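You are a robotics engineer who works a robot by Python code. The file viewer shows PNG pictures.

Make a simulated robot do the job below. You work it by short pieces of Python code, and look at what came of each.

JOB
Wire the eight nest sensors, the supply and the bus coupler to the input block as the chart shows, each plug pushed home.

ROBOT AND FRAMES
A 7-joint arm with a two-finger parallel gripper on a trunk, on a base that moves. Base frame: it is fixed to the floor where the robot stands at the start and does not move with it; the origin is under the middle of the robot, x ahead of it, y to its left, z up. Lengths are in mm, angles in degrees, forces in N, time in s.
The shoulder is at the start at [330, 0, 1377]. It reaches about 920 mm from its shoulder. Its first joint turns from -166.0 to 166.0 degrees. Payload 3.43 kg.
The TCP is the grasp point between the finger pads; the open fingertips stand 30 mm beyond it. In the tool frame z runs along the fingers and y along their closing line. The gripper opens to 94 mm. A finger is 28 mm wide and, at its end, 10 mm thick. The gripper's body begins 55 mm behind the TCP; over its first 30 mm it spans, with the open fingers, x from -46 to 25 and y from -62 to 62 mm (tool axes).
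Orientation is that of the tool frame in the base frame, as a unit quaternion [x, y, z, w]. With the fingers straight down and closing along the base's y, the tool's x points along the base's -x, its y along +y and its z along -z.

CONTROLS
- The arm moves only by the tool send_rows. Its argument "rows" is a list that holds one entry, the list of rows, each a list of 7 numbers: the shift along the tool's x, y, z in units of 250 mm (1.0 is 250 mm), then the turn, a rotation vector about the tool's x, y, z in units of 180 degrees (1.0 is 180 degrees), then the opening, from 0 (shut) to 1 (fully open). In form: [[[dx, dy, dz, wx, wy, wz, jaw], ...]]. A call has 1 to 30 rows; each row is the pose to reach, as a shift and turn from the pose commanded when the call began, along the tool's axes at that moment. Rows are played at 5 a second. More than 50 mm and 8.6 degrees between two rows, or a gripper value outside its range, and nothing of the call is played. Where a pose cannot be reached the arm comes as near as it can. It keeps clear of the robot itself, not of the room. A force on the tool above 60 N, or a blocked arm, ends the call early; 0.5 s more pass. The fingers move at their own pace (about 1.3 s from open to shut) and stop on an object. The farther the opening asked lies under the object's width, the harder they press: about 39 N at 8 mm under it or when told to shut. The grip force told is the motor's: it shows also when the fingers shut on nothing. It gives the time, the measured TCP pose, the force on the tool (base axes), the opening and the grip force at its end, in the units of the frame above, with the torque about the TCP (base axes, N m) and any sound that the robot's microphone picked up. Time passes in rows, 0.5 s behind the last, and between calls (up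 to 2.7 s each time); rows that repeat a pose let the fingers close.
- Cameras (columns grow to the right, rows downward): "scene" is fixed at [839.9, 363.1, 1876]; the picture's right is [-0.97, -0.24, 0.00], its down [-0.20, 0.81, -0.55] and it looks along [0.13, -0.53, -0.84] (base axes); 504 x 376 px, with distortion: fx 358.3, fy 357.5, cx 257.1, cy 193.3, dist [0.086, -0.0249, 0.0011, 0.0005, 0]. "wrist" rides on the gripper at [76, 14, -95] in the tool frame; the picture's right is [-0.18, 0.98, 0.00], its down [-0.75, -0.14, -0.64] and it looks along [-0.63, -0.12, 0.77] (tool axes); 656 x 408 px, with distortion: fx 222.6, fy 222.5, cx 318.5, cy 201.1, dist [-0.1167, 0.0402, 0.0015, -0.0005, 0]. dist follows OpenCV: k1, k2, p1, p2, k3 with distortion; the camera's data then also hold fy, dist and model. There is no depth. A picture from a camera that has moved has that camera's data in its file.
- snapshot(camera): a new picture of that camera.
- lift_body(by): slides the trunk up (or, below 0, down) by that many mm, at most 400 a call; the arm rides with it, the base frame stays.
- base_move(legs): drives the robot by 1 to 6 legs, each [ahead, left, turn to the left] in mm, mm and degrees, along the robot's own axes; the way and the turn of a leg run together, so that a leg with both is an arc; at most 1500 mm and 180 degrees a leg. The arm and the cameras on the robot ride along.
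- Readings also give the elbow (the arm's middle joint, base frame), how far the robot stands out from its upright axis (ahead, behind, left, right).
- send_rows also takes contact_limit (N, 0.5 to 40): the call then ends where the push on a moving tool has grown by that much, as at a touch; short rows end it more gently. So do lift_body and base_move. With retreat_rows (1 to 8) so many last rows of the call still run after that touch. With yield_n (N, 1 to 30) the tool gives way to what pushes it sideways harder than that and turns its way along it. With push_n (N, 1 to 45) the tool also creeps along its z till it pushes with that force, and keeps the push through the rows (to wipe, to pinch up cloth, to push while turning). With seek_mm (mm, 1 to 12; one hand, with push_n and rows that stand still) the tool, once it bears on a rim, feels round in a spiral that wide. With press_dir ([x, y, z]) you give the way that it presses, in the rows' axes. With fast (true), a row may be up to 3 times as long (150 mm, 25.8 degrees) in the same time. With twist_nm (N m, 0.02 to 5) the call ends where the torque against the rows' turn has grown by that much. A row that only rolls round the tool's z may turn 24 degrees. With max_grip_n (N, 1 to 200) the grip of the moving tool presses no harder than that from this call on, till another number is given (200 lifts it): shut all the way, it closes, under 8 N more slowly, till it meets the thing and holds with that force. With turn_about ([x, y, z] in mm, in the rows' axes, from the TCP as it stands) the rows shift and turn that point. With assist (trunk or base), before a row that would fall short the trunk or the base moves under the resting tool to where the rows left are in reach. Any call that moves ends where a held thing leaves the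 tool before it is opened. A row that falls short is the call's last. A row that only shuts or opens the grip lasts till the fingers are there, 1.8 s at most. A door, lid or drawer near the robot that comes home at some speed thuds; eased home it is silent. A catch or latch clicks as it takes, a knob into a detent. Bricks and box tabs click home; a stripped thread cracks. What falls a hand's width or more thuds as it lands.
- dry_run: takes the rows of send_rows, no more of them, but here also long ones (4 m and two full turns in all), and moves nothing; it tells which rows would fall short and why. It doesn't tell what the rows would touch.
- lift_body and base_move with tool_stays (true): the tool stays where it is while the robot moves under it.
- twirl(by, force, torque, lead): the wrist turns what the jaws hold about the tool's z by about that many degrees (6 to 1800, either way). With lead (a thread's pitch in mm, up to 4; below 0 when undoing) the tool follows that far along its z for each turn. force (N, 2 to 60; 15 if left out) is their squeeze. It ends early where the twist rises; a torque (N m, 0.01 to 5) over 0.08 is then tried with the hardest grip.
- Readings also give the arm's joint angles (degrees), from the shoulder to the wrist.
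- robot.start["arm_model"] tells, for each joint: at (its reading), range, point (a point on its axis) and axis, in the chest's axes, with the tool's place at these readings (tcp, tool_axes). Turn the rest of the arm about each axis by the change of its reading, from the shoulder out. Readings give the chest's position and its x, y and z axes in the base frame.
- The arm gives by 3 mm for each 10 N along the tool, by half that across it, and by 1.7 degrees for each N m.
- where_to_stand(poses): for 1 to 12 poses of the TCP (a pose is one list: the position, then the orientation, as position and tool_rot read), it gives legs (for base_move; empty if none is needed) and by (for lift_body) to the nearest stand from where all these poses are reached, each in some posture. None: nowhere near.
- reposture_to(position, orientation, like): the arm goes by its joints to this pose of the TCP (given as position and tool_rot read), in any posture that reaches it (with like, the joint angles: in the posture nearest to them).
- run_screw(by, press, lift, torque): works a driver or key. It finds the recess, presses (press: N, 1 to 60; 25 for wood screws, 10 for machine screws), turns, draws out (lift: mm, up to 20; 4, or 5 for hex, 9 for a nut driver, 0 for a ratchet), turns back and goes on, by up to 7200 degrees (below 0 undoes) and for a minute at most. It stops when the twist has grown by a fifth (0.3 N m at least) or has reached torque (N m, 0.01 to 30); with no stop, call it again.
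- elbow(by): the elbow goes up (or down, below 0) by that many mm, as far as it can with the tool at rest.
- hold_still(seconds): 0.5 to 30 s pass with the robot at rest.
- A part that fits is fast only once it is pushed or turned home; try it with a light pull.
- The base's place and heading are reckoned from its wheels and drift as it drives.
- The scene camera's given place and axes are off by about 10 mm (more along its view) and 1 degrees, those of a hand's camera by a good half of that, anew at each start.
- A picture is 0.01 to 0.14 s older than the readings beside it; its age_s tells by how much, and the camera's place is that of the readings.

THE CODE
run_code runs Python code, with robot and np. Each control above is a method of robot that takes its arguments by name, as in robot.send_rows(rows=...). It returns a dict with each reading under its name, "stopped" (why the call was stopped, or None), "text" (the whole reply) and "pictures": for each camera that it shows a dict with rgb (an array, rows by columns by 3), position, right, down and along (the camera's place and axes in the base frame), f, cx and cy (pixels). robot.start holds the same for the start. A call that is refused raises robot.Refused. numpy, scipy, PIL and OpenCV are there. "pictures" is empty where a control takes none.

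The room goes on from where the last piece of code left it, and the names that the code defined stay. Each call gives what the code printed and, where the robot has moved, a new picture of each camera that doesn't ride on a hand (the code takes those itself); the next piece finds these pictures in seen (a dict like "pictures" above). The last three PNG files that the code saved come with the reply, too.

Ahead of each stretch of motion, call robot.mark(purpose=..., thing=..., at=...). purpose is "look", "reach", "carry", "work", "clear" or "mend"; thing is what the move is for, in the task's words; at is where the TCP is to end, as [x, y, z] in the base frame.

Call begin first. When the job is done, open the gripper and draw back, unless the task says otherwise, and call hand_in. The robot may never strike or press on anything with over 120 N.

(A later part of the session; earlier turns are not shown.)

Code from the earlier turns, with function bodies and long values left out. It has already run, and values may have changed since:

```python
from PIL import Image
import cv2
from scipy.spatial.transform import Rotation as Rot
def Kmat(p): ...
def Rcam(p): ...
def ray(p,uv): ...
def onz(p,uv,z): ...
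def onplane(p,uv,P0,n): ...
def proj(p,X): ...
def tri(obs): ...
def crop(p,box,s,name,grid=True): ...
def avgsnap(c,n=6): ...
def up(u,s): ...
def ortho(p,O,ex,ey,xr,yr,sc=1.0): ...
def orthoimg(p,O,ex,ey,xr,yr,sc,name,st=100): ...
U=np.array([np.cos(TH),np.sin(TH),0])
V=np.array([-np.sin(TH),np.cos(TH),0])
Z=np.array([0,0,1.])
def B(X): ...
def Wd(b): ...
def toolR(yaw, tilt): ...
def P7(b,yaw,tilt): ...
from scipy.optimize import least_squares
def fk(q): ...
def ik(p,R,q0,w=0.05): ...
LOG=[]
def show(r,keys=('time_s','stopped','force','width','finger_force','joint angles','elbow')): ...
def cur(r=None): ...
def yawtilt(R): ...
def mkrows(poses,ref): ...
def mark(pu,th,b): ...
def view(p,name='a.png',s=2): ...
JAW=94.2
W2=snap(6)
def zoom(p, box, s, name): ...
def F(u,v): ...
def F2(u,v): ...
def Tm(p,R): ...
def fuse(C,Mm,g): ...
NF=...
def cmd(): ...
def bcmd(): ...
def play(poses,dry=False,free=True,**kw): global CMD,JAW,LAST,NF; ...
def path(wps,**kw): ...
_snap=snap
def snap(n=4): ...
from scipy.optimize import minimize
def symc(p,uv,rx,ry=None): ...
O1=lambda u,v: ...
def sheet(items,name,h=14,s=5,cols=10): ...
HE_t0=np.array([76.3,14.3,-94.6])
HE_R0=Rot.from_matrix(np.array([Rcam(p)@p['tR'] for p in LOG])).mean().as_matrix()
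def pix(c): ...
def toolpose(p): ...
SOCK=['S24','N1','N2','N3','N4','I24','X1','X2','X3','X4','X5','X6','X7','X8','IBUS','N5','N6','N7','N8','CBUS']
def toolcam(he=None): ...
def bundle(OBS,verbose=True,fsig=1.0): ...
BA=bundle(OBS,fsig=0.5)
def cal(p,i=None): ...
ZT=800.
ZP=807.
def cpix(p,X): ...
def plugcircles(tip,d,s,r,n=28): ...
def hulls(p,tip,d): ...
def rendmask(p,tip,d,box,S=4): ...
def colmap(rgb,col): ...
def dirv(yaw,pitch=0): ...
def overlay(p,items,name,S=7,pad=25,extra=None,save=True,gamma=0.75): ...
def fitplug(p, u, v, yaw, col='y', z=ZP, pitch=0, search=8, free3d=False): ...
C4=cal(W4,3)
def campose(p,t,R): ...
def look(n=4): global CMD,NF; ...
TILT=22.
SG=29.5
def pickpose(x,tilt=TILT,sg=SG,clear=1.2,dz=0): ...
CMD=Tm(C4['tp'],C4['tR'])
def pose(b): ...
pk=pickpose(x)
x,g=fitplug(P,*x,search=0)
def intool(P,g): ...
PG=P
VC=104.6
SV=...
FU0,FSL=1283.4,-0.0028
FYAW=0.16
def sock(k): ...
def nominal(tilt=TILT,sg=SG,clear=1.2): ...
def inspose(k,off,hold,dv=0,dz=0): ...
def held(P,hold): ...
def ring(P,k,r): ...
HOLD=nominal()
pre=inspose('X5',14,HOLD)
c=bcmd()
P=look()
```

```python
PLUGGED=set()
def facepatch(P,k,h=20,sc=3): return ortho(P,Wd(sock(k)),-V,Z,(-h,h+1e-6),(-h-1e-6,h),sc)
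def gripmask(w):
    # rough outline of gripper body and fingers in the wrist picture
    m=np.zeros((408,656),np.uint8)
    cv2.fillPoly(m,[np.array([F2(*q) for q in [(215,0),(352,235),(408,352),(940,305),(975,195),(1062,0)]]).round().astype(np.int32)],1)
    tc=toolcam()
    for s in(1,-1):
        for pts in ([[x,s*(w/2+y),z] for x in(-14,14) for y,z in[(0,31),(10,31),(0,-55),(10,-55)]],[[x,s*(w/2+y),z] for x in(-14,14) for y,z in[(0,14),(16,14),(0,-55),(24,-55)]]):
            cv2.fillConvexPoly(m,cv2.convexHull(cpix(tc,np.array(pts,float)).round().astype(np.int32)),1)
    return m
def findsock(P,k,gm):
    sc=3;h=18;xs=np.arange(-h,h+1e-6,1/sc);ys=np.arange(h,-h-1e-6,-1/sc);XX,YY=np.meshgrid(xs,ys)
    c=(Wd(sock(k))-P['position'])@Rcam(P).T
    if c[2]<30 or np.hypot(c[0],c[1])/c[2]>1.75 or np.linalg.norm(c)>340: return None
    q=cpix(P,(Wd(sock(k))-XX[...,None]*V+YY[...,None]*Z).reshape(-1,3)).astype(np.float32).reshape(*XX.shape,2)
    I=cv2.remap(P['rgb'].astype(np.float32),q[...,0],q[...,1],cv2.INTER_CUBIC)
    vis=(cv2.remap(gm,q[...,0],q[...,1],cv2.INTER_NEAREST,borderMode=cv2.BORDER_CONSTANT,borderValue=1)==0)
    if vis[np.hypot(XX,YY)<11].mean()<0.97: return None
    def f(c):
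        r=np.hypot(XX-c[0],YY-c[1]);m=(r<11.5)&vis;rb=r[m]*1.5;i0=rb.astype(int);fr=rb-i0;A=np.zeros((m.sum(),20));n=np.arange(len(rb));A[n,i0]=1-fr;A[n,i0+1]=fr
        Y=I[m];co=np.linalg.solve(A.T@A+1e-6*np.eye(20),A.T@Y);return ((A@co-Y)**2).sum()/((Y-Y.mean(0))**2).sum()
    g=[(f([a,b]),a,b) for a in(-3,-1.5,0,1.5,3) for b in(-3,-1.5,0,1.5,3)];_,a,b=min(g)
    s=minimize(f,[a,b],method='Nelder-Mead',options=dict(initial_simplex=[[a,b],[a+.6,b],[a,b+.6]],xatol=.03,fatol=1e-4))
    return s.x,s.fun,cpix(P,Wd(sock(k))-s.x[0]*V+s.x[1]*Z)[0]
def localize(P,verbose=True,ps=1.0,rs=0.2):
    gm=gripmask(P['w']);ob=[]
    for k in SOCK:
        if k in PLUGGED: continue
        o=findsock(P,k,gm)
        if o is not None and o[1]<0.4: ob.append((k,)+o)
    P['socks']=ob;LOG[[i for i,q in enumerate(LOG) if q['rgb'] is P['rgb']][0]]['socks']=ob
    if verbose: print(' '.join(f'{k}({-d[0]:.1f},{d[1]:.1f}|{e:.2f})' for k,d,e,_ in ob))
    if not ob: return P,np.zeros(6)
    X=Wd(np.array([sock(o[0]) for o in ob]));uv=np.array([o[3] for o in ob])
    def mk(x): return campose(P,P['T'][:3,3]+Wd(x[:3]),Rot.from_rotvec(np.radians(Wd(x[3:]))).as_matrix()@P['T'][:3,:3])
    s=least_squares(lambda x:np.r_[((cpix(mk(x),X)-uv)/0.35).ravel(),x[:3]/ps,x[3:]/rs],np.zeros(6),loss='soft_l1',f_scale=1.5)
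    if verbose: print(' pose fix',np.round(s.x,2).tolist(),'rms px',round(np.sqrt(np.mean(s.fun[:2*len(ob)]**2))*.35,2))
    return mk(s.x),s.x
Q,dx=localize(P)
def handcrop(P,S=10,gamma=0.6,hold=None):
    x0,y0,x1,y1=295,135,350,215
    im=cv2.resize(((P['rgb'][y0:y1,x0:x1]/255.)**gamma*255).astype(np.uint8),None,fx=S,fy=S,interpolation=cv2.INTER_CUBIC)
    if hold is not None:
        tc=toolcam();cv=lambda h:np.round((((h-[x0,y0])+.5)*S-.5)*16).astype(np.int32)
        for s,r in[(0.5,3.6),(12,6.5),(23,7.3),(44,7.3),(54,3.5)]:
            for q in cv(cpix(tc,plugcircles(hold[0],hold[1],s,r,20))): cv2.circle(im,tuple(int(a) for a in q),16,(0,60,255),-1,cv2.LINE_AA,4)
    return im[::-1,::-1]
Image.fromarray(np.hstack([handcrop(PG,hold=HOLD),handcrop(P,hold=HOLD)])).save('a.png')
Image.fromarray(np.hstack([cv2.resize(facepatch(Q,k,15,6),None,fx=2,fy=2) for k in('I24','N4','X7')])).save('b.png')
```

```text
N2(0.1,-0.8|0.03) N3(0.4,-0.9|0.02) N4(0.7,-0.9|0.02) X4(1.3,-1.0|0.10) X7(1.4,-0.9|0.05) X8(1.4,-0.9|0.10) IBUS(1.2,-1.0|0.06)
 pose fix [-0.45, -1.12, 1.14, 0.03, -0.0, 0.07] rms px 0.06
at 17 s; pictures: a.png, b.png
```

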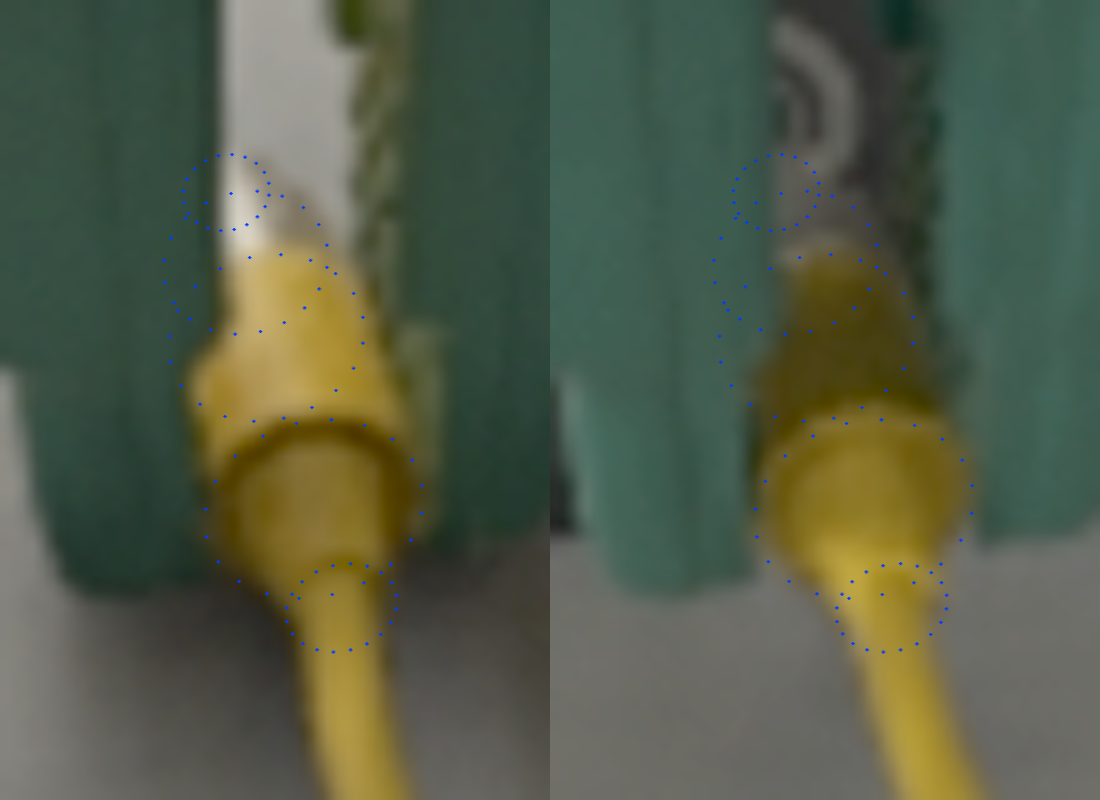

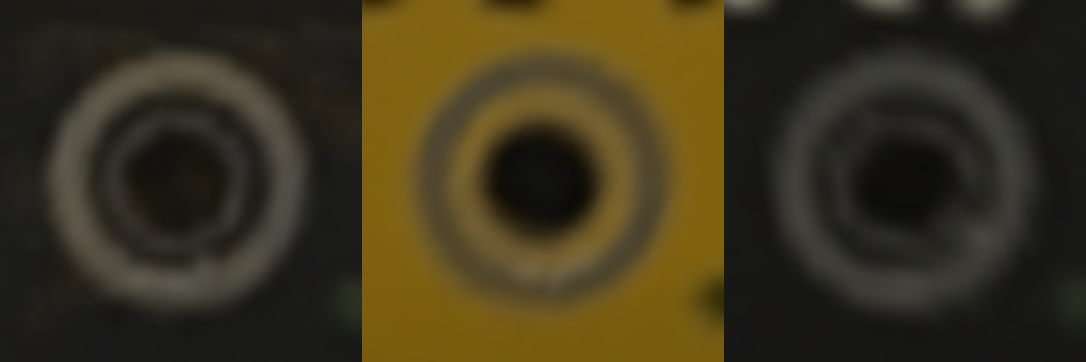

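```python
def shifthold(hold,fwd=0,upz=0,pitch=0):
    tip,d=hold;upv=np.array([-d[2],0,d[0]]);tip=tip+fwd*d+upz*upv
    if pitch:
        c=tip-36*d;q=np.radians(pitch);d=d*np.cos(q)+upv*np.sin(q);tip=c+36*d
    return tip,d
HOLD=shifthold(nominal(),0.4,0.3)
CMD=Q['T'].copy();NF=8
def tipnow(hold,r=None):
    p,R=cur(r);return B(p+R@hold[0])
mark('work','first yellow lead into X5',inspose('X5',-12,HOLD))
ps=[pose(np.r_[inspose('X5',o,HOLD),0]) for o in (9,4,1,-2,-5,-8,-11,-13)]
r=play(ps,free=False,contact_limit=12)
print(r['text']);print('tip',tipnow(HOLD)-sock('X5'),B(r['force']))
P=look();Q,dx=localize(P,ps=2);print(B(held(Q,HOLD)[0])-sock('X5'));view(P);Image.fromarray(handcrop(P,hold=HOLD)).save('b.png')
```

```text
meas-cmd [-3.3  0.5  0.1] [0.14, 0.69, 0.23]
bench [1251.4  183.   872.1] {'time_s': 19.8, 'stopped': "stopped in row 8: the force on the tool changed by as much as was asked; the commanded pose now lies on the row's line, as far along as the tool got", 'force': [-2.6, 2.0, 1.0], 'width': 13.7, 'finger_force': 39.1, 'joint angles': [48.2, 27.5, -86.0, 94.1, 13.7, -79.2, 41.3], 'elbow': [823.6, -300.9, 1049.1]}
   ["joints allow a turn about the tool's z of: [150.0, -280.0]", "stopped in row 8: the force on the tool changed by as much as was asked; the commanded pose now lies on the row's line, as far along as the tool got"]
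time_s: 19.8
position: [1230.4, -292.7, 872.1]
tool_rot: [0.182, 0.966, -0.033, 0.182]
force: [-2.6, 2.0, 1.0]
ft_torque: [0.02, -0.02, 0.04]
width: 13.7
finger_force: 39.1
joint angles: [48.2, 27.5, -86.0, 94.1, 13.7, -79.2, 41.3]
elbow: [823.6, -300.9, 1049.1]
joints allow a turn about the tool's z of: [150.0, -280.0]
trunk travel left (down, up): [-572.0, 38.0]
robot x, y, heading: [415.7, -32.9, -21.0]
stands out: [876.0, 450.0, 294.0, 300.0]
chest position: [726.6, -149.0, 1376.7]
chest axes: [[0.9342, -0.3568, -0.0001], [0.3568, 0.9342, 0.0], [0.0001, 0.0, 1.0]]
stopped in row 8: the force on the tool changed by as much as was asked; the commanded pose now lies on the row's line, as far along as the tool got
tip [ 9.4  0.7 -0.4] [-3.2  0.9  1. ]
N3(0.0,0.5|0.02) N4(0.4,0.5|0.03) I24(0.9,0.3|0.04) X4(2.0,0.0|0.14) X7(1.7,0.4|0.06) X8(2.0,0.3|0.09) IBUS(2.2,0.2|0.08)
 pose fix [-0.86, -1.17, 0.11, 0.0, 0.0, 0.05] rms px 0.04
[ 8.2  0.  -0. ]
at 21 s; pictures: scene, a.png, b.png
```

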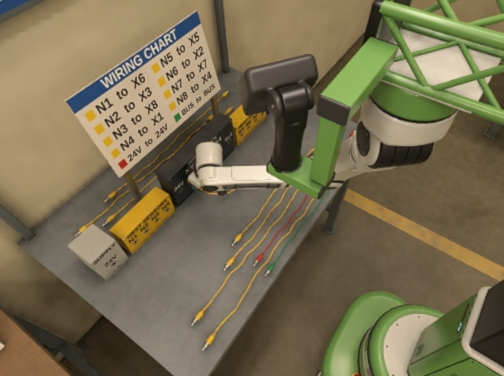

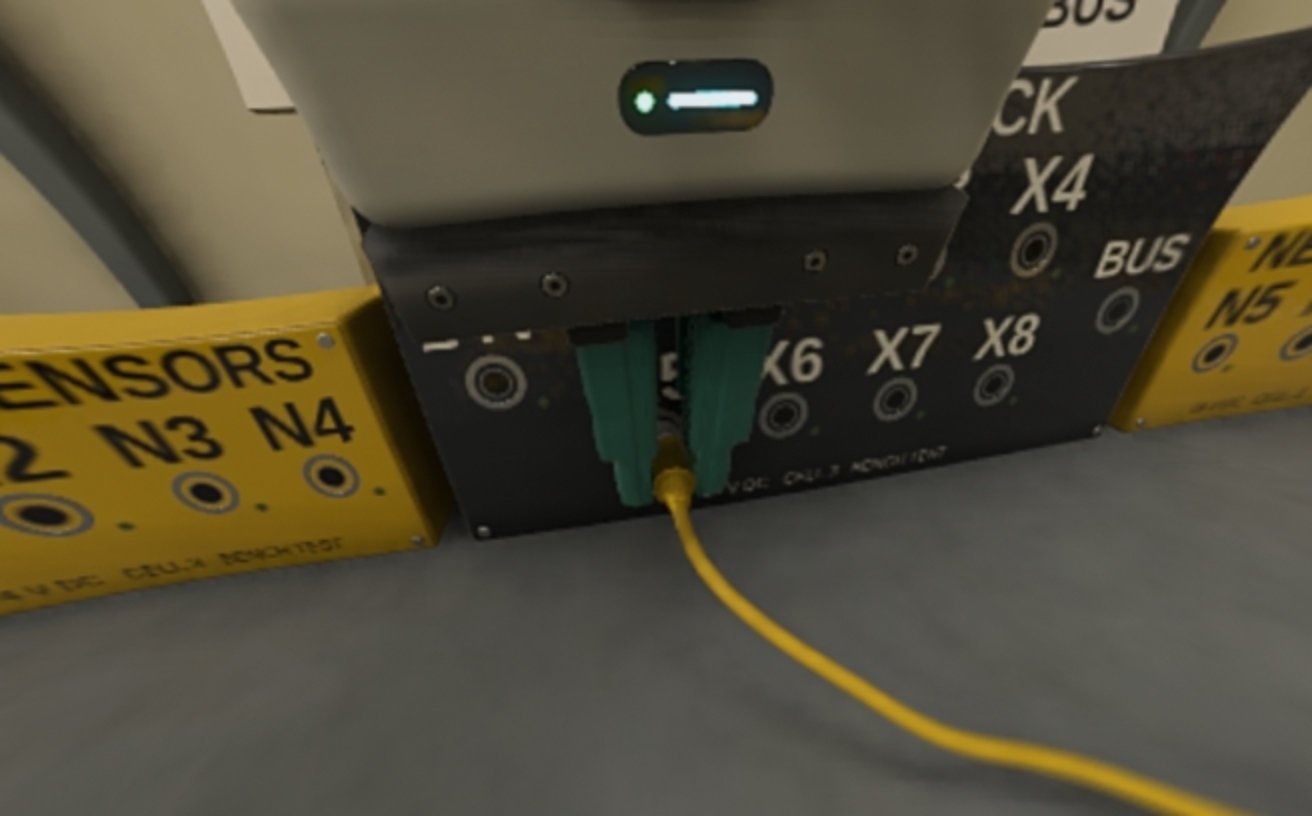

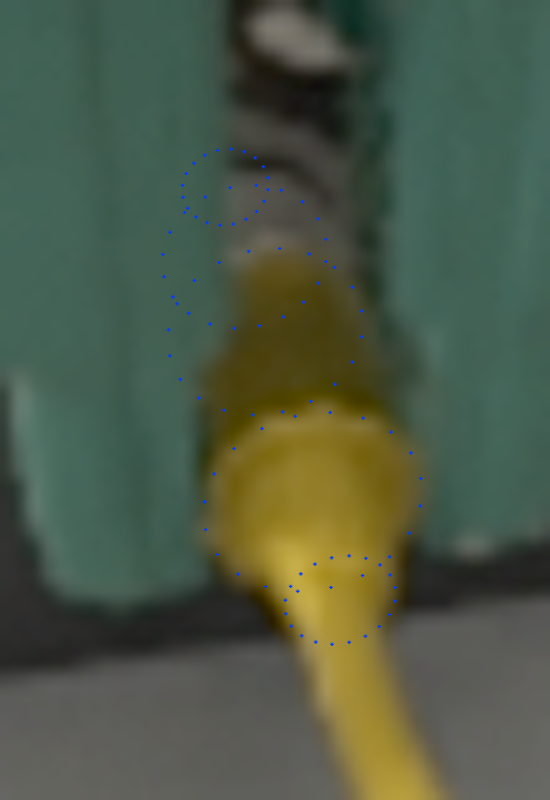

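```python
CMD=Q['T'].copy();NF=8
c=bcmd()
ps=[pose(c+[o,0,0,0,0,0]) for o in (1.5,3,4.5,6,7.5,9)]
r=play(ps,free=False,contact_limit=28)
print(r['text']);print('tip',tipnow(HOLD)-sock('X5'),B(r['force']))
P=look();Q,dx=localize(P,ps=2);print(B(held(Q,HOLD)[0])-sock('X5'));view(P);Image.fromarray(handcrop(P,hold=HOLD)).save('b.png')
```

```text
meas-cmd [-4.7  1.1 -0.3] [0.1, -0.06, -0.45]
bench [1254.6  183.3  872.1] {'time_s': 23.8, 'stopped': None, 'force': [-18.2, 6.6, 4.9], 'width': 13.7, 'finger_force': 39.2, 'joint angles': [47.1, 28.0, -85.3, 93.1, 14.0, -78.8, 41.8], 'elbow': [828.4, -300.0, 1051.7]}
   ["joints allow a turn about the tool's z of: [150.0, -280.0]", 'heard: snap']
time_s: 23.8
position: [1233.5, -293.6, 872.1]
tool_rot: [0.185, 0.965, -0.034, 0.182]
force: [-18.2, 6.6, 4.9]
ft_torque: [0.06, 0.22, 0.01]
width: 13.7
finger_force: 39.2
joint angles: [47.1, 28.0, -85.3, 93.1, 14.0, -78.8, 41.8]
elbow: [828.4, -300.0, 1051.7]
joints allow a turn about the tool's z of: [150.0, -280.0]
trunk travel left (down, up): [-572.0, 38.0]
robot x, y, heading: [415.5, -32.9, -21.0]
stands out: [880.0, 451.0, 294.0, 300.0]
chest position: [725.9, -148.0, 1377.4]
chest axes: [[0.9342, -0.3569, 0.0005], [0.3569, 0.9342, 0.0], [-0.0004, 0.0002, 1.0]]
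heard: snap
tip [12.6  0.7 -0.3] [-19.4  -0.6   4.9]
N3(-4.0,1.9|0.03) N4(-3.0,2.1|0.02) I24(-1.1,1.7|0.05) X6(2.1,3.0|0.05) X7(4.1,3.4|0.08)
 pose fix [-4.4, -0.04, -0.01, 0.14, -0.0, -0.24] rms px 0.08
[12.1 -0.  -0.2]
at 25 s; pictures: scene, a.png, b.png
```

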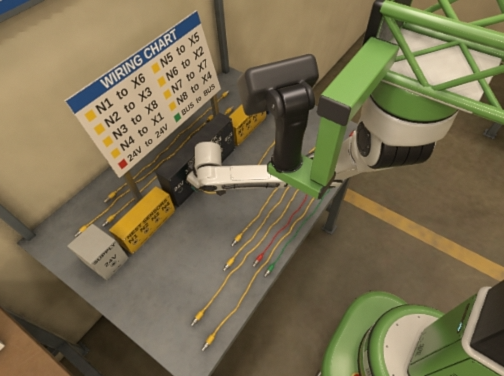

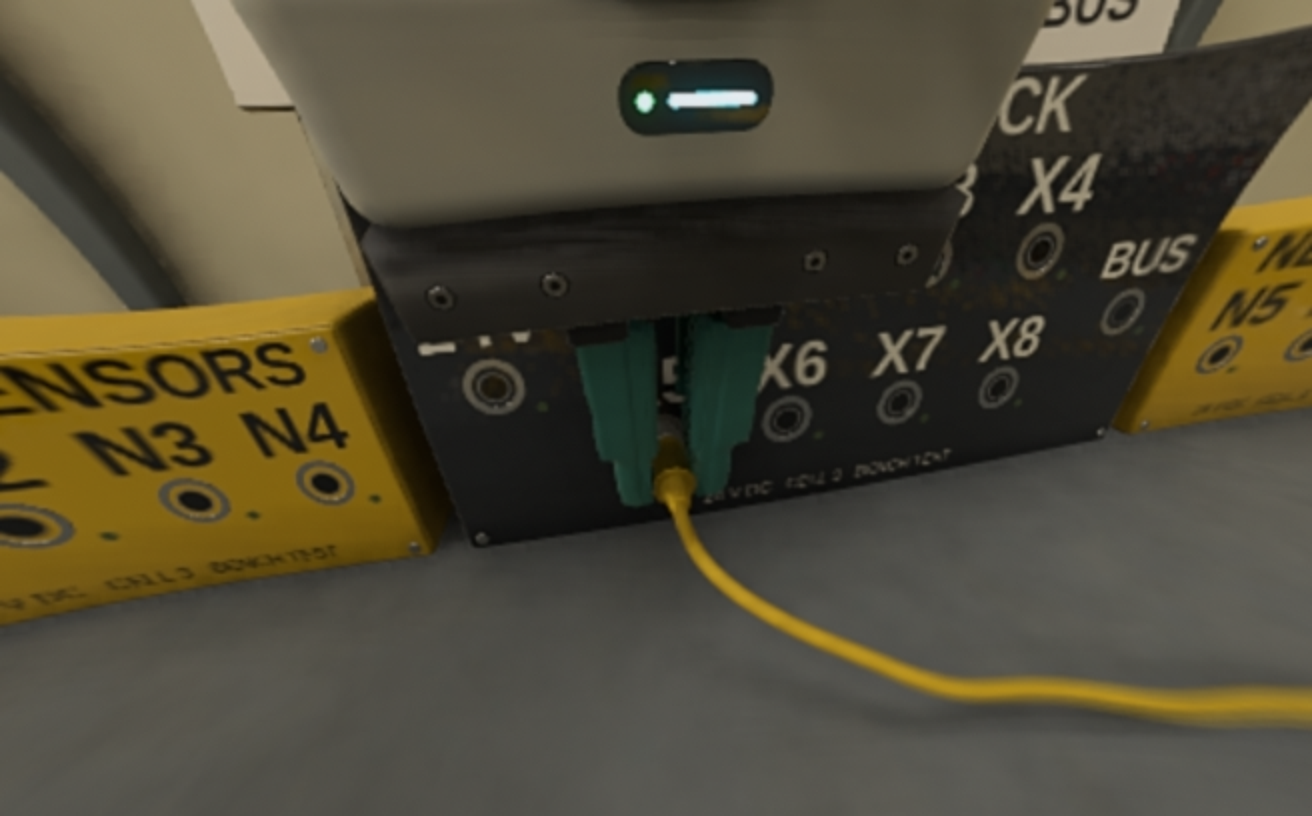

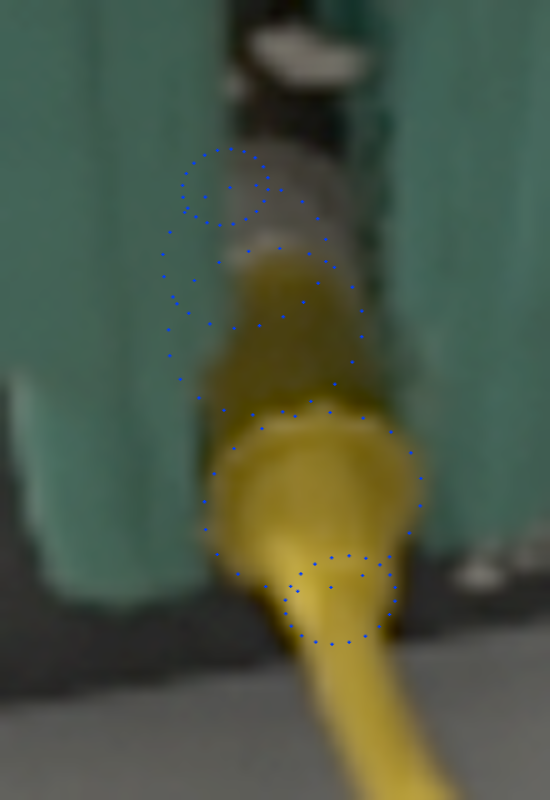

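```python
CMD=Tm(*pose(c+[9,0,0,0,0,0])[:2])
print(B(cmd()[0])-B(Q['T'][:3,3]))
b=c+[2.6,0,0,0,0,0]
r=play([pose(b)],free=False)
print(B(r['force']),tipnow(HOLD)-sock('X5'));C_=CMD.copy()
P=look();CMD=C_;Q,dx=localize(P,ps=2);print(B(held(Q,HOLD)[0])-sock('X5'))
```

```text
[ 5.1 -0.2  0.2]
 meas-cmd [ 1.4  0.9 -0.7] [0.23, -0.85, -0.33]
bench [1254.3  183.1  871.7] {'time_s': 25.1, 'stopped': None, 'force': [0.1, 1.9, 1.9], 'width': 13.7, 'finger_force': 38.9, 'joint angles': [47.9, 27.4, -85.6, 93.6, 13.1, -78.3, 41.4], 'elbow': [824.3, -295.6, 1048.5]}
   ["joints allow a turn about the tool's z of: [150.0, -280.0]"]
[-0.6  1.8  1.9] [12.6  0.7 -0.2]
N3(2.1,-1.5|0.04) N4(1.4,-1.3|0.03) I24(0.7,-0.3|0.05) X4(0.5,0.8|0.14) X7(-0.4,0.1|0.05) X8(-0.5,0.3|0.07) IBUS(0.1,0.8|0.05)
 pose fix [0.9, -0.27, -0.25, 0.2, -0.16, -0.19] rms px 0.15
[11.8  0.  -0.1]
at 26 s; pictures: scene
```

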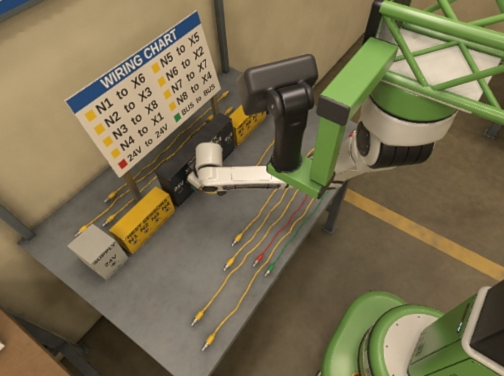

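```python
b=c+[1.0,0,0,0,0,0]
r=play([pose(b)],free=False)
print(B(r['force']),tipnow(HOLD)-sock('X5'));C_=CMD.copy()
P=look();CMD=C_;Q,dx=localize(P,ps=2);print(B(held(Q,HOLD)[0])-sock('X5'))
for nm,(uu,vv,yy) in {'L1r':(1157,-353,-90)}.items():
    x,g=fitplug(cal(W2,1),uu,vv,yy);overlay(cal(W2,1),[g],'a.png')
```

```text
meas-cmd [ 2.9  0.9 -0.8] [0.14, -0.99, -0.35]
bench [1254.2  183.1  871.6] {'time_s': 26.1, 'stopped': None, 'force': [4.0, 2.3, 2.3], 'width': 13.7, 'finger_force': 38.9, 'joint angles': [48.0, 27.3, -85.7, 93.6, 12.9, -78.1, 41.3], 'elbow': [822.6, -296.7, 1049.5]}
   ["joints allow a turn about the tool's z of: [150.0, -280.0]"]
[2.9 3.6 2.3] [12.6  0.7 -0.2]
N3(3.4,-2.4|0.05) N4(2.3,-2.2|0.03) I24(1.0,-1.0|0.06) X4(-1.0,0.3|0.13) X7(-1.5,-1.0|0.05) X8(-2.1,-0.7|0.08) IBUS(-2.0,0.0|0.05)
 pose fix [2.16, -0.18, -0.07, 0.18, -0.17, -0.18] rms px 0.15
[11.8  0.  -0.1]
plug [1155.9 -353.4  -84.8] res 0.0265
at 26 s; pictures: scene, a.png
```

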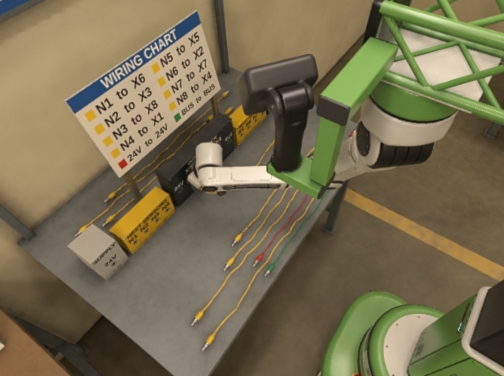

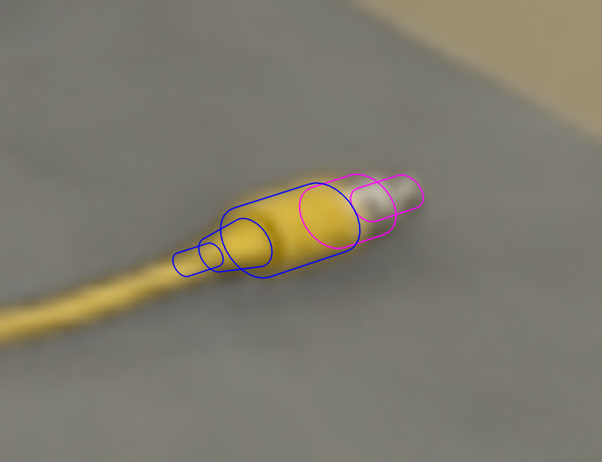

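```python
OPEN=30.
def hoverpose(x,tilt=TILT,h=32,back=8,**kw):
    pk=pickpose(x,tilt,**kw);pk[:3]+=B(-back*dirv(x[2]))+[0,0,h];return pk
def leave_to(k,wps,thing,target,step=42,astep=7.5):
    # open, draw back along the fingers, and flow on through wps
    global JAW
    c=bcmd();mark('clear','plug in '+k,c+[-14,0,30,0,0,0])
    c[5]=OPEN;play([pose(c)],free=False);PLUGGED.add(k)
    mark('reach',thing,target)
    return play(path([c+[-12,0,30,0,0,0]]+wps,step=step,astep=astep))
def atplug(x,col='y',search=10,**kw):
    global P,CMD
    P=look();Q,dx=localize(P)
    if len(P['socks'])>=2: P=Q;CMD=Q['T'].copy()
    x,g=fitplug(P,*x,col=col,search=search,**kw);view(P);overlay(P,[g],'b.png',pad=35,S=6);return x
x=[1156,-353,-86];hv=hoverpose(x)
leave_to('X5',[[1175,60,915,-25,22,OPEN],np.r_[hv+[0,60,22,8,0],OPEN],np.r_[hv,OPEN]],'first yellow lead, right plug',pickpose(x))
x=atplug(x)
```

```text
meas-cmd [ 2.9  1.8 -1.1] [0.35, -1.06, -0.08]
bench [1254.3  184.   871.3] {'time_s': 27.3, 'stopped': None, 'force': [0.1, -0.2, 0.5], 'width': 29.4, 'finger_force': 0.1, 'joint angles': [48.0, 27.3, -85.6, 93.5, 13.0, -78.0, 41.2], 'elbow': [822.6, -296.7, 1049.5]}
   ['mean force: [-0.1, 0.24, -0.18]', "joints allow a turn about the tool's z of: [150.0, -280.0]"]
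 meas-cmd [-1.9  2.8  0. ] [-0.2, -1.07, -0.25]
bench [1153.1 -335.   866.3] {'time_s': 30.8, 'stopped': None, 'force': [-0.8, -0.7, 0.0], 'width': 29.4, 'finger_force': 0.0, 'joint angles': [68.9, 39.7, -63.2, 61.0, 13.8, -75.2, 74.4], 'elbow': [762.1, -399.2, 1105.4]}
   ["joints allow a turn about the tool's z of: [110.0, -290.0]"]
CBUS(3.3,-0.0|0.07)
 pose fix [-0.94, -2.13, 0.53, -0.02, -0.03, -0.12] rms px 0.08
plug [1193.3 -455.7    1. ] res 0.0
at 31 s; pictures: scene, a.png, b.png
```

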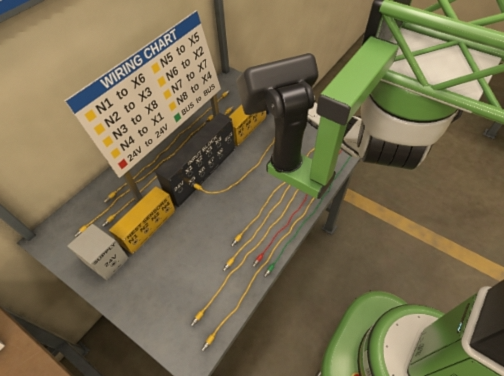

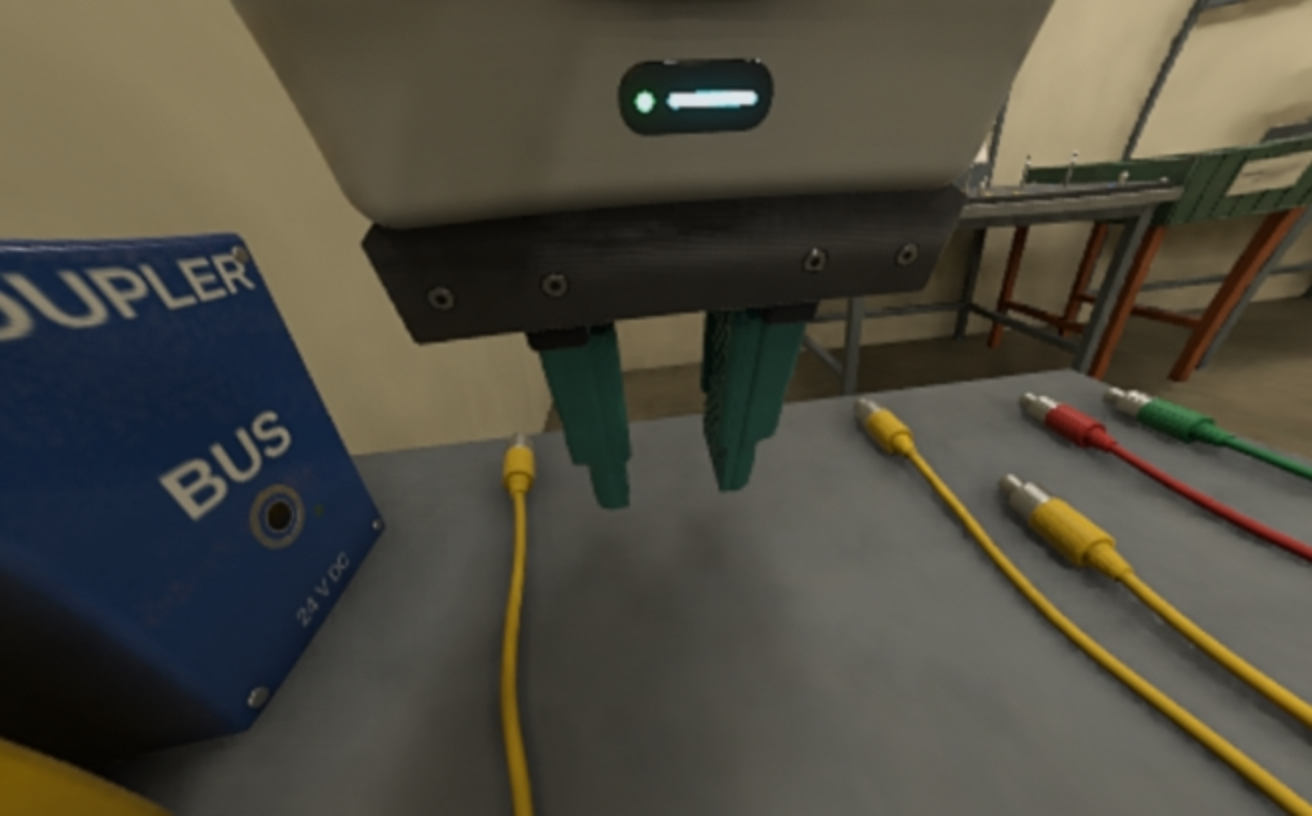

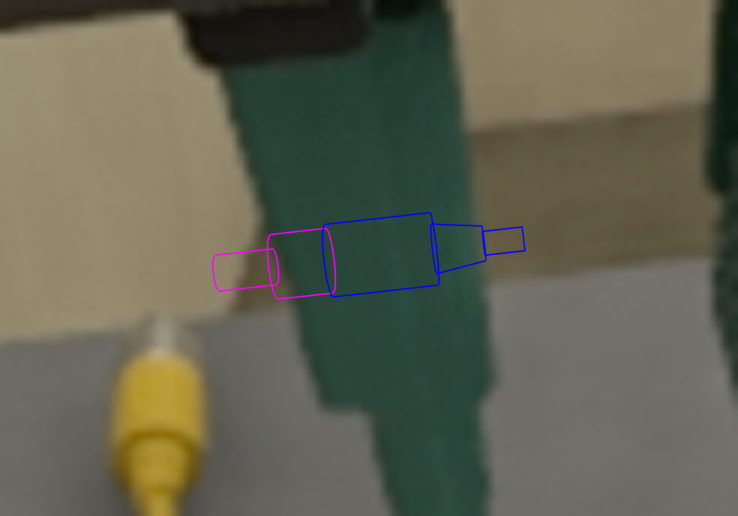

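```python
def resync(p):
    global CMD,NF
    t,R=toolpose(p);CMD=Tm(t,R);NF=2;return campose(p,t,R)
def click(P,a,b,z=ZP):
    # a: body middle, b: a point toward the pin; both in the shown 2x picture
    A=B(onz(P,F2(*a),z));Bb=B(onz(P,F2(*b),z));return np.array([A[0],A[1],np.degrees(np.arctan2(Bb[1]-A[1],Bb[0]-A[0]))])
P=resync(P);Q,dx=localize(P);P=Q;CMD=Q['T'].copy()
x0=click(P,(519,466),(520,440));print(x0)
x,g=fitplug(P,*x0,search=4);overlay(P,[g],'b.png',pad=25,S=8)
print(pickpose(x));print([B(onz(P,F2(*q),800)) for q in [(400,451),(640,421),(1000,377),(1070,369)]])
orthoimg(P,[0,0,ZP],-V,U,(150,520),(850,1350),2,'a.png',50)
```

```text
[1228.4 -402.2  -79.6]
plug [1227.7 -397.8  -79. ] res 0.0363
[1226.4 -390.7  834.3  -79.    22. ]
[array([1312.8, -443.1,  800. ]), array([1165. , -448.7,  800. ]), array([ 916.1, -454.9,  800. ]), array([ 858.8, -455.2,  800. ])]
at 31 s; pictures: b.png, a.png
```

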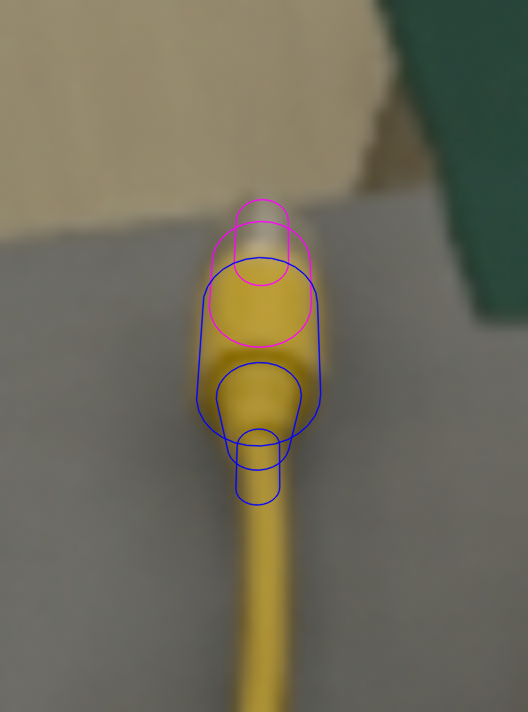

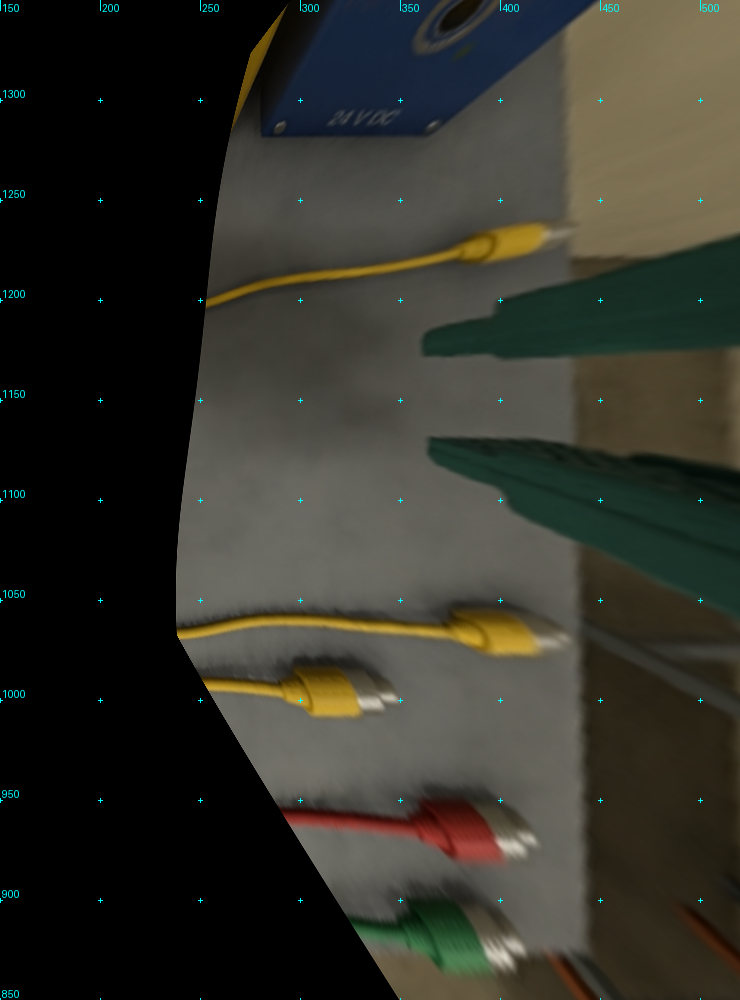

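```python
TC=toolcam()
for nm,q in dict(railLb=(415,343),railRb=(925,290),railLt=(363,240),railRt=(965,200),bodyL=(352,200),bodyR=(975,160),bodyL2=(232,0),bodyR2=(1055,0)).items():
    print(nm,[onplane(TC,F2(*q),[xx,0,0],[1,0,0]) for xx in(20,25,30)])
S=avgsnap('scene',6);crop(S,(90,110,390,360),4,'a.png',grid=False)
for i in range(len(LOG)): 
    if 'socks' in LOG[i]: print(i,len(LOG[i]['socks']),end=';')
```

```text
railLb [array([ 20. ,  49.5, -52.3]), array([ 25. ,  46.9, -56.2]), array([ 30. ,  44.2, -60.1])]
railRb [array([ 20. , -51.7, -51.9]), array([ 25. , -46.7, -55.8]), array([ 30. , -41.8, -59.7])]
railLt [array([ 20. ,  49. , -72.5]), array([ 25. ,  46.4, -74.9]), array([ 30. ,  43.8, -77.2])]
railRt [array([ 20. , -50.9, -71.2]), array([ 25. , -46. , -73.7]), array([ 30. , -41.1, -76.1])]
bodyL [array([ 20. ,  47.6, -78.4]), array([ 25. ,  45.1, -80.3]), array([ 30. ,  42.6, -82.2])]
bodyR [array([ 20. , -49.1, -78.1]), array([ 25. , -44.3, -80. ]), array([ 30. , -39.6, -82. ])]
bodyL2 [array([ 20. ,  48.1, -98. ]), array([ 25. ,  45.6, -98.5]), array([ 30. ,  43. , -98.9])]
bodyR2 [array([ 20. , -49. , -97.3]), array([ 25. , -44.3, -97.8]), array([ 30. , -39.5, -98.3])]
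6 7;7 7;8 5;9 7;10 7;11 0;
at 31 s; pictures: a.png
```

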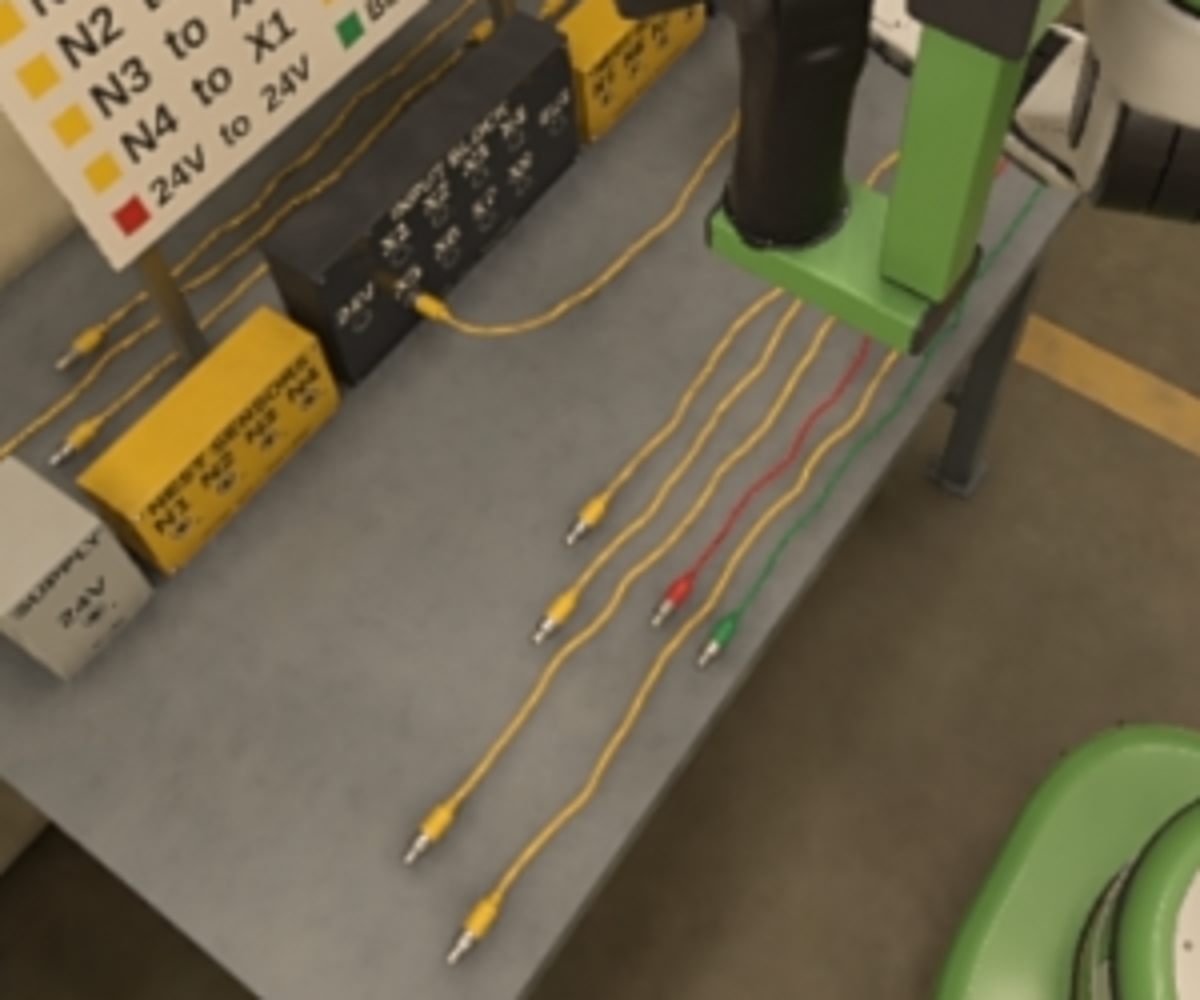

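```python
pk=pickpose(x);mark('reach','first yellow lead, right plug',pk)
play(path([np.r_[pk+[-8,4,24,0,0],OPEN],np.r_[pk+[-1,1,16,0,0],OPEN]],step=25))
x=atplug(x,search=4)
```

```text
meas-cmd [-22.3   6.3   9. ] [-0.1, -0.16, -1.06]
bench [1203.1 -383.3  859.3] {'time_s': 32.0, 'stopped': None, 'force': [0.7, -0.8, 0.1], 'width': 29.4, 'finger_force': 0.2, 'joint angles': [49.6, 57.9, -77.8, 19.3, 45.5, -51.9, 64.2], 'elbow': [867.2, -436.1, 1185.1]}
   ['out of reach, approached as far as the arm can: row 4 (row 4: the arm is stretched; short by 17.0 mm and 1.0 degrees)', "joints allow a turn about the tool's z of: [110.0, -250.0]"]
CBUS(2.3,0.1|0.07)
 pose fix [-0.62, -1.79, 0.39, 0.0, -0.02, -0.05] rms px 0.05
plug [1222.7 -387.5  -79. ] res 0.134
at 32 s; pictures: scene, a.png, b.png
```

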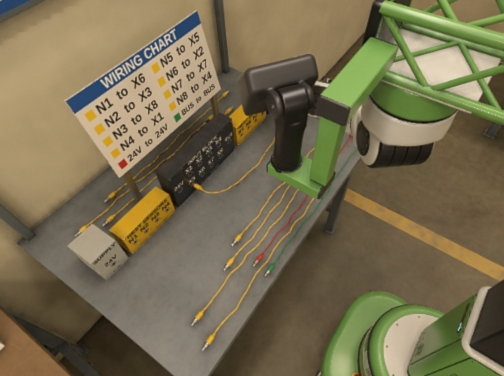

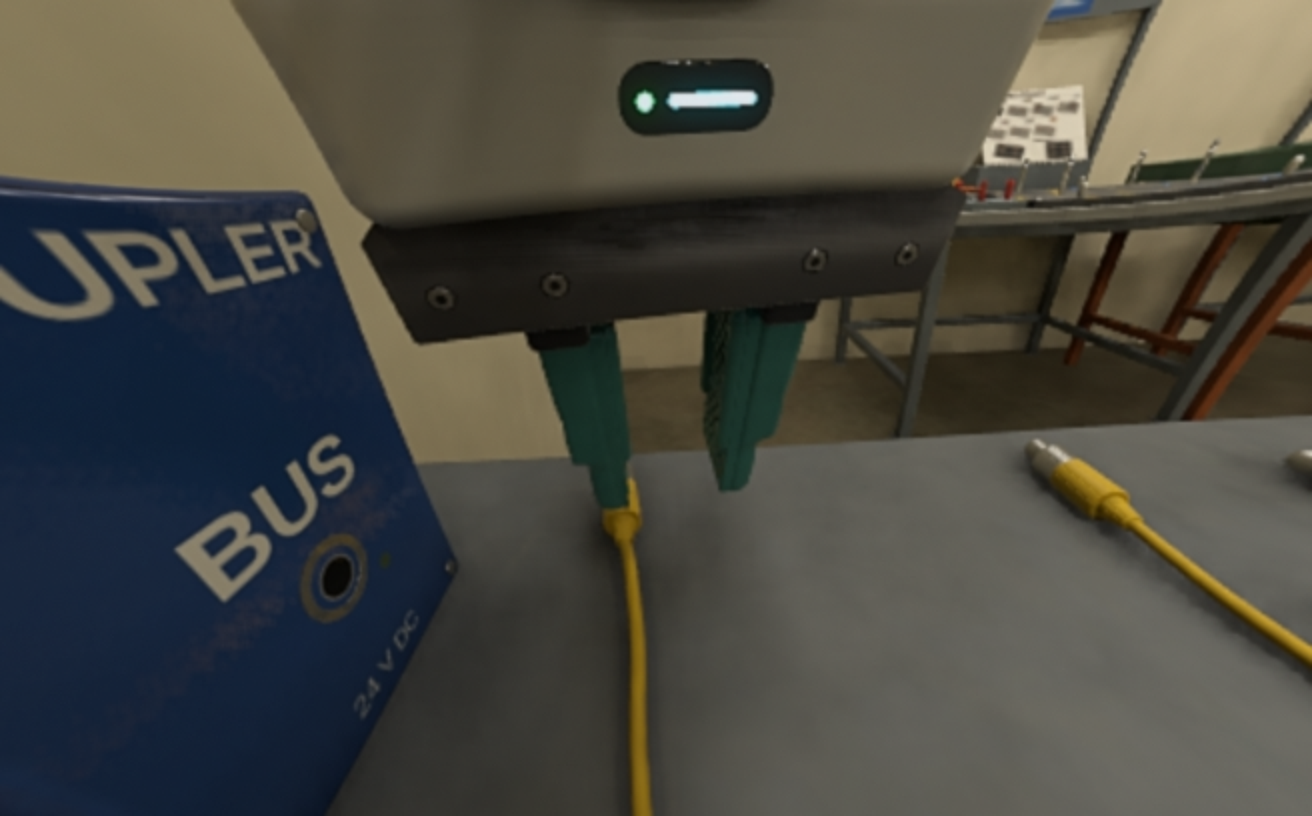

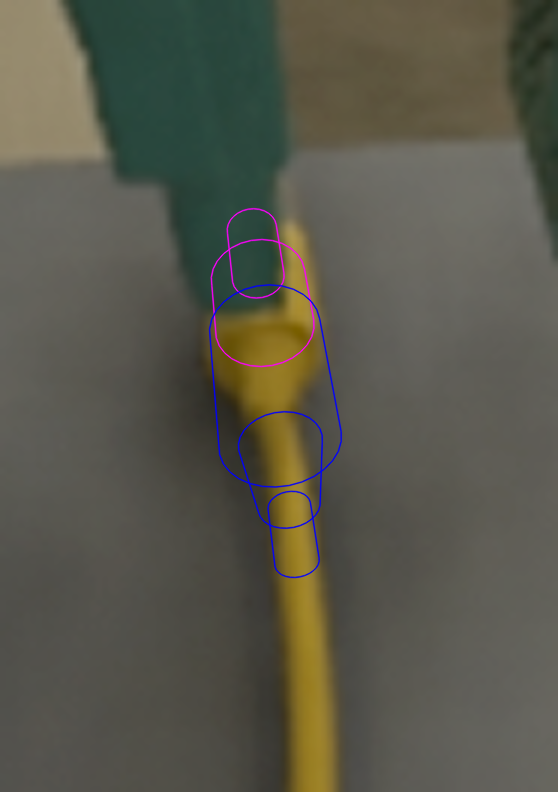

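```python
r=robot.lift_body(by=-70,tool_stays=True);LAST=r;show(r)
CMD=Tm(*cur());NF=1
P=look();Q,dx=localize(P);P=Q;CMD=Q['T'].copy();NF=4
x=np.array([1227.7,-397.8,-79.]);overlay(P,[(Wd([x[0],x[1],ZP])+33.5*dirv(x[2]),dirv(x[2]))],'b.png',pad=25,S=8)
pk=pickpose(x);play(path([np.r_[pk+[-1,1,16,0,0],OPEN],np.r_[pk,OPEN]],step=15),dry=True)
```

```text
bench [1202.6 -383.1  859.2] {'time_s': 34.8, 'stopped': None, 'force': [-0.9, 0.1, 0.5], 'width': 29.4, 'finger_force': 0.1, 'joint angles': [60.5, 51.9, -59.4, 47.7, 23.2, -72.5, 64.5], 'elbow': [808.0, -442.7, 1096.0]}
CBUS(1.9,0.1|0.08)
 pose fix [-0.56, -1.36, 0.31, 0.0, -0.01, -0.04] rms px 0.04
4 every row is in reach
at 35 s; pictures: scene, b.png
```

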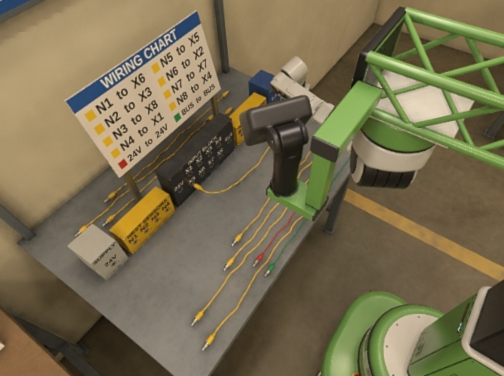

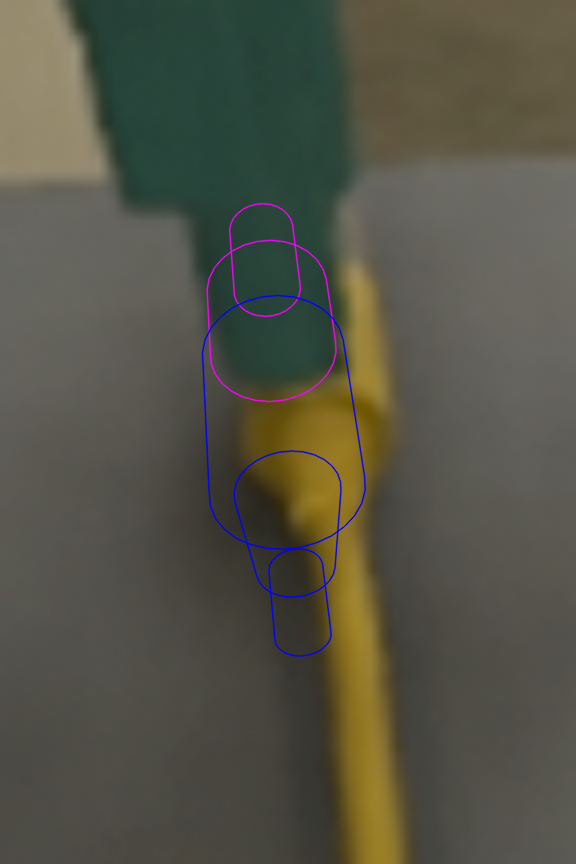

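```python
view(P)
def g06(p):
    q=dict(p);q['rgb']=((p['rgb']/255.)**0.7*255).astype(np.uint8);return q
ims=[zoom(g06(LOG[i]),(285,215,345,325),8,'c.png') for i in(-2,-1)]
P1=look(1);ims.append(zoom(g06(P1),(285,215,345,325),8,'c.png'))
Image.fromarray(np.hstack([np.array(i) for i in ims])).save('c.png')
```

```text
at 35 s; pictures: a.png, c.png
```

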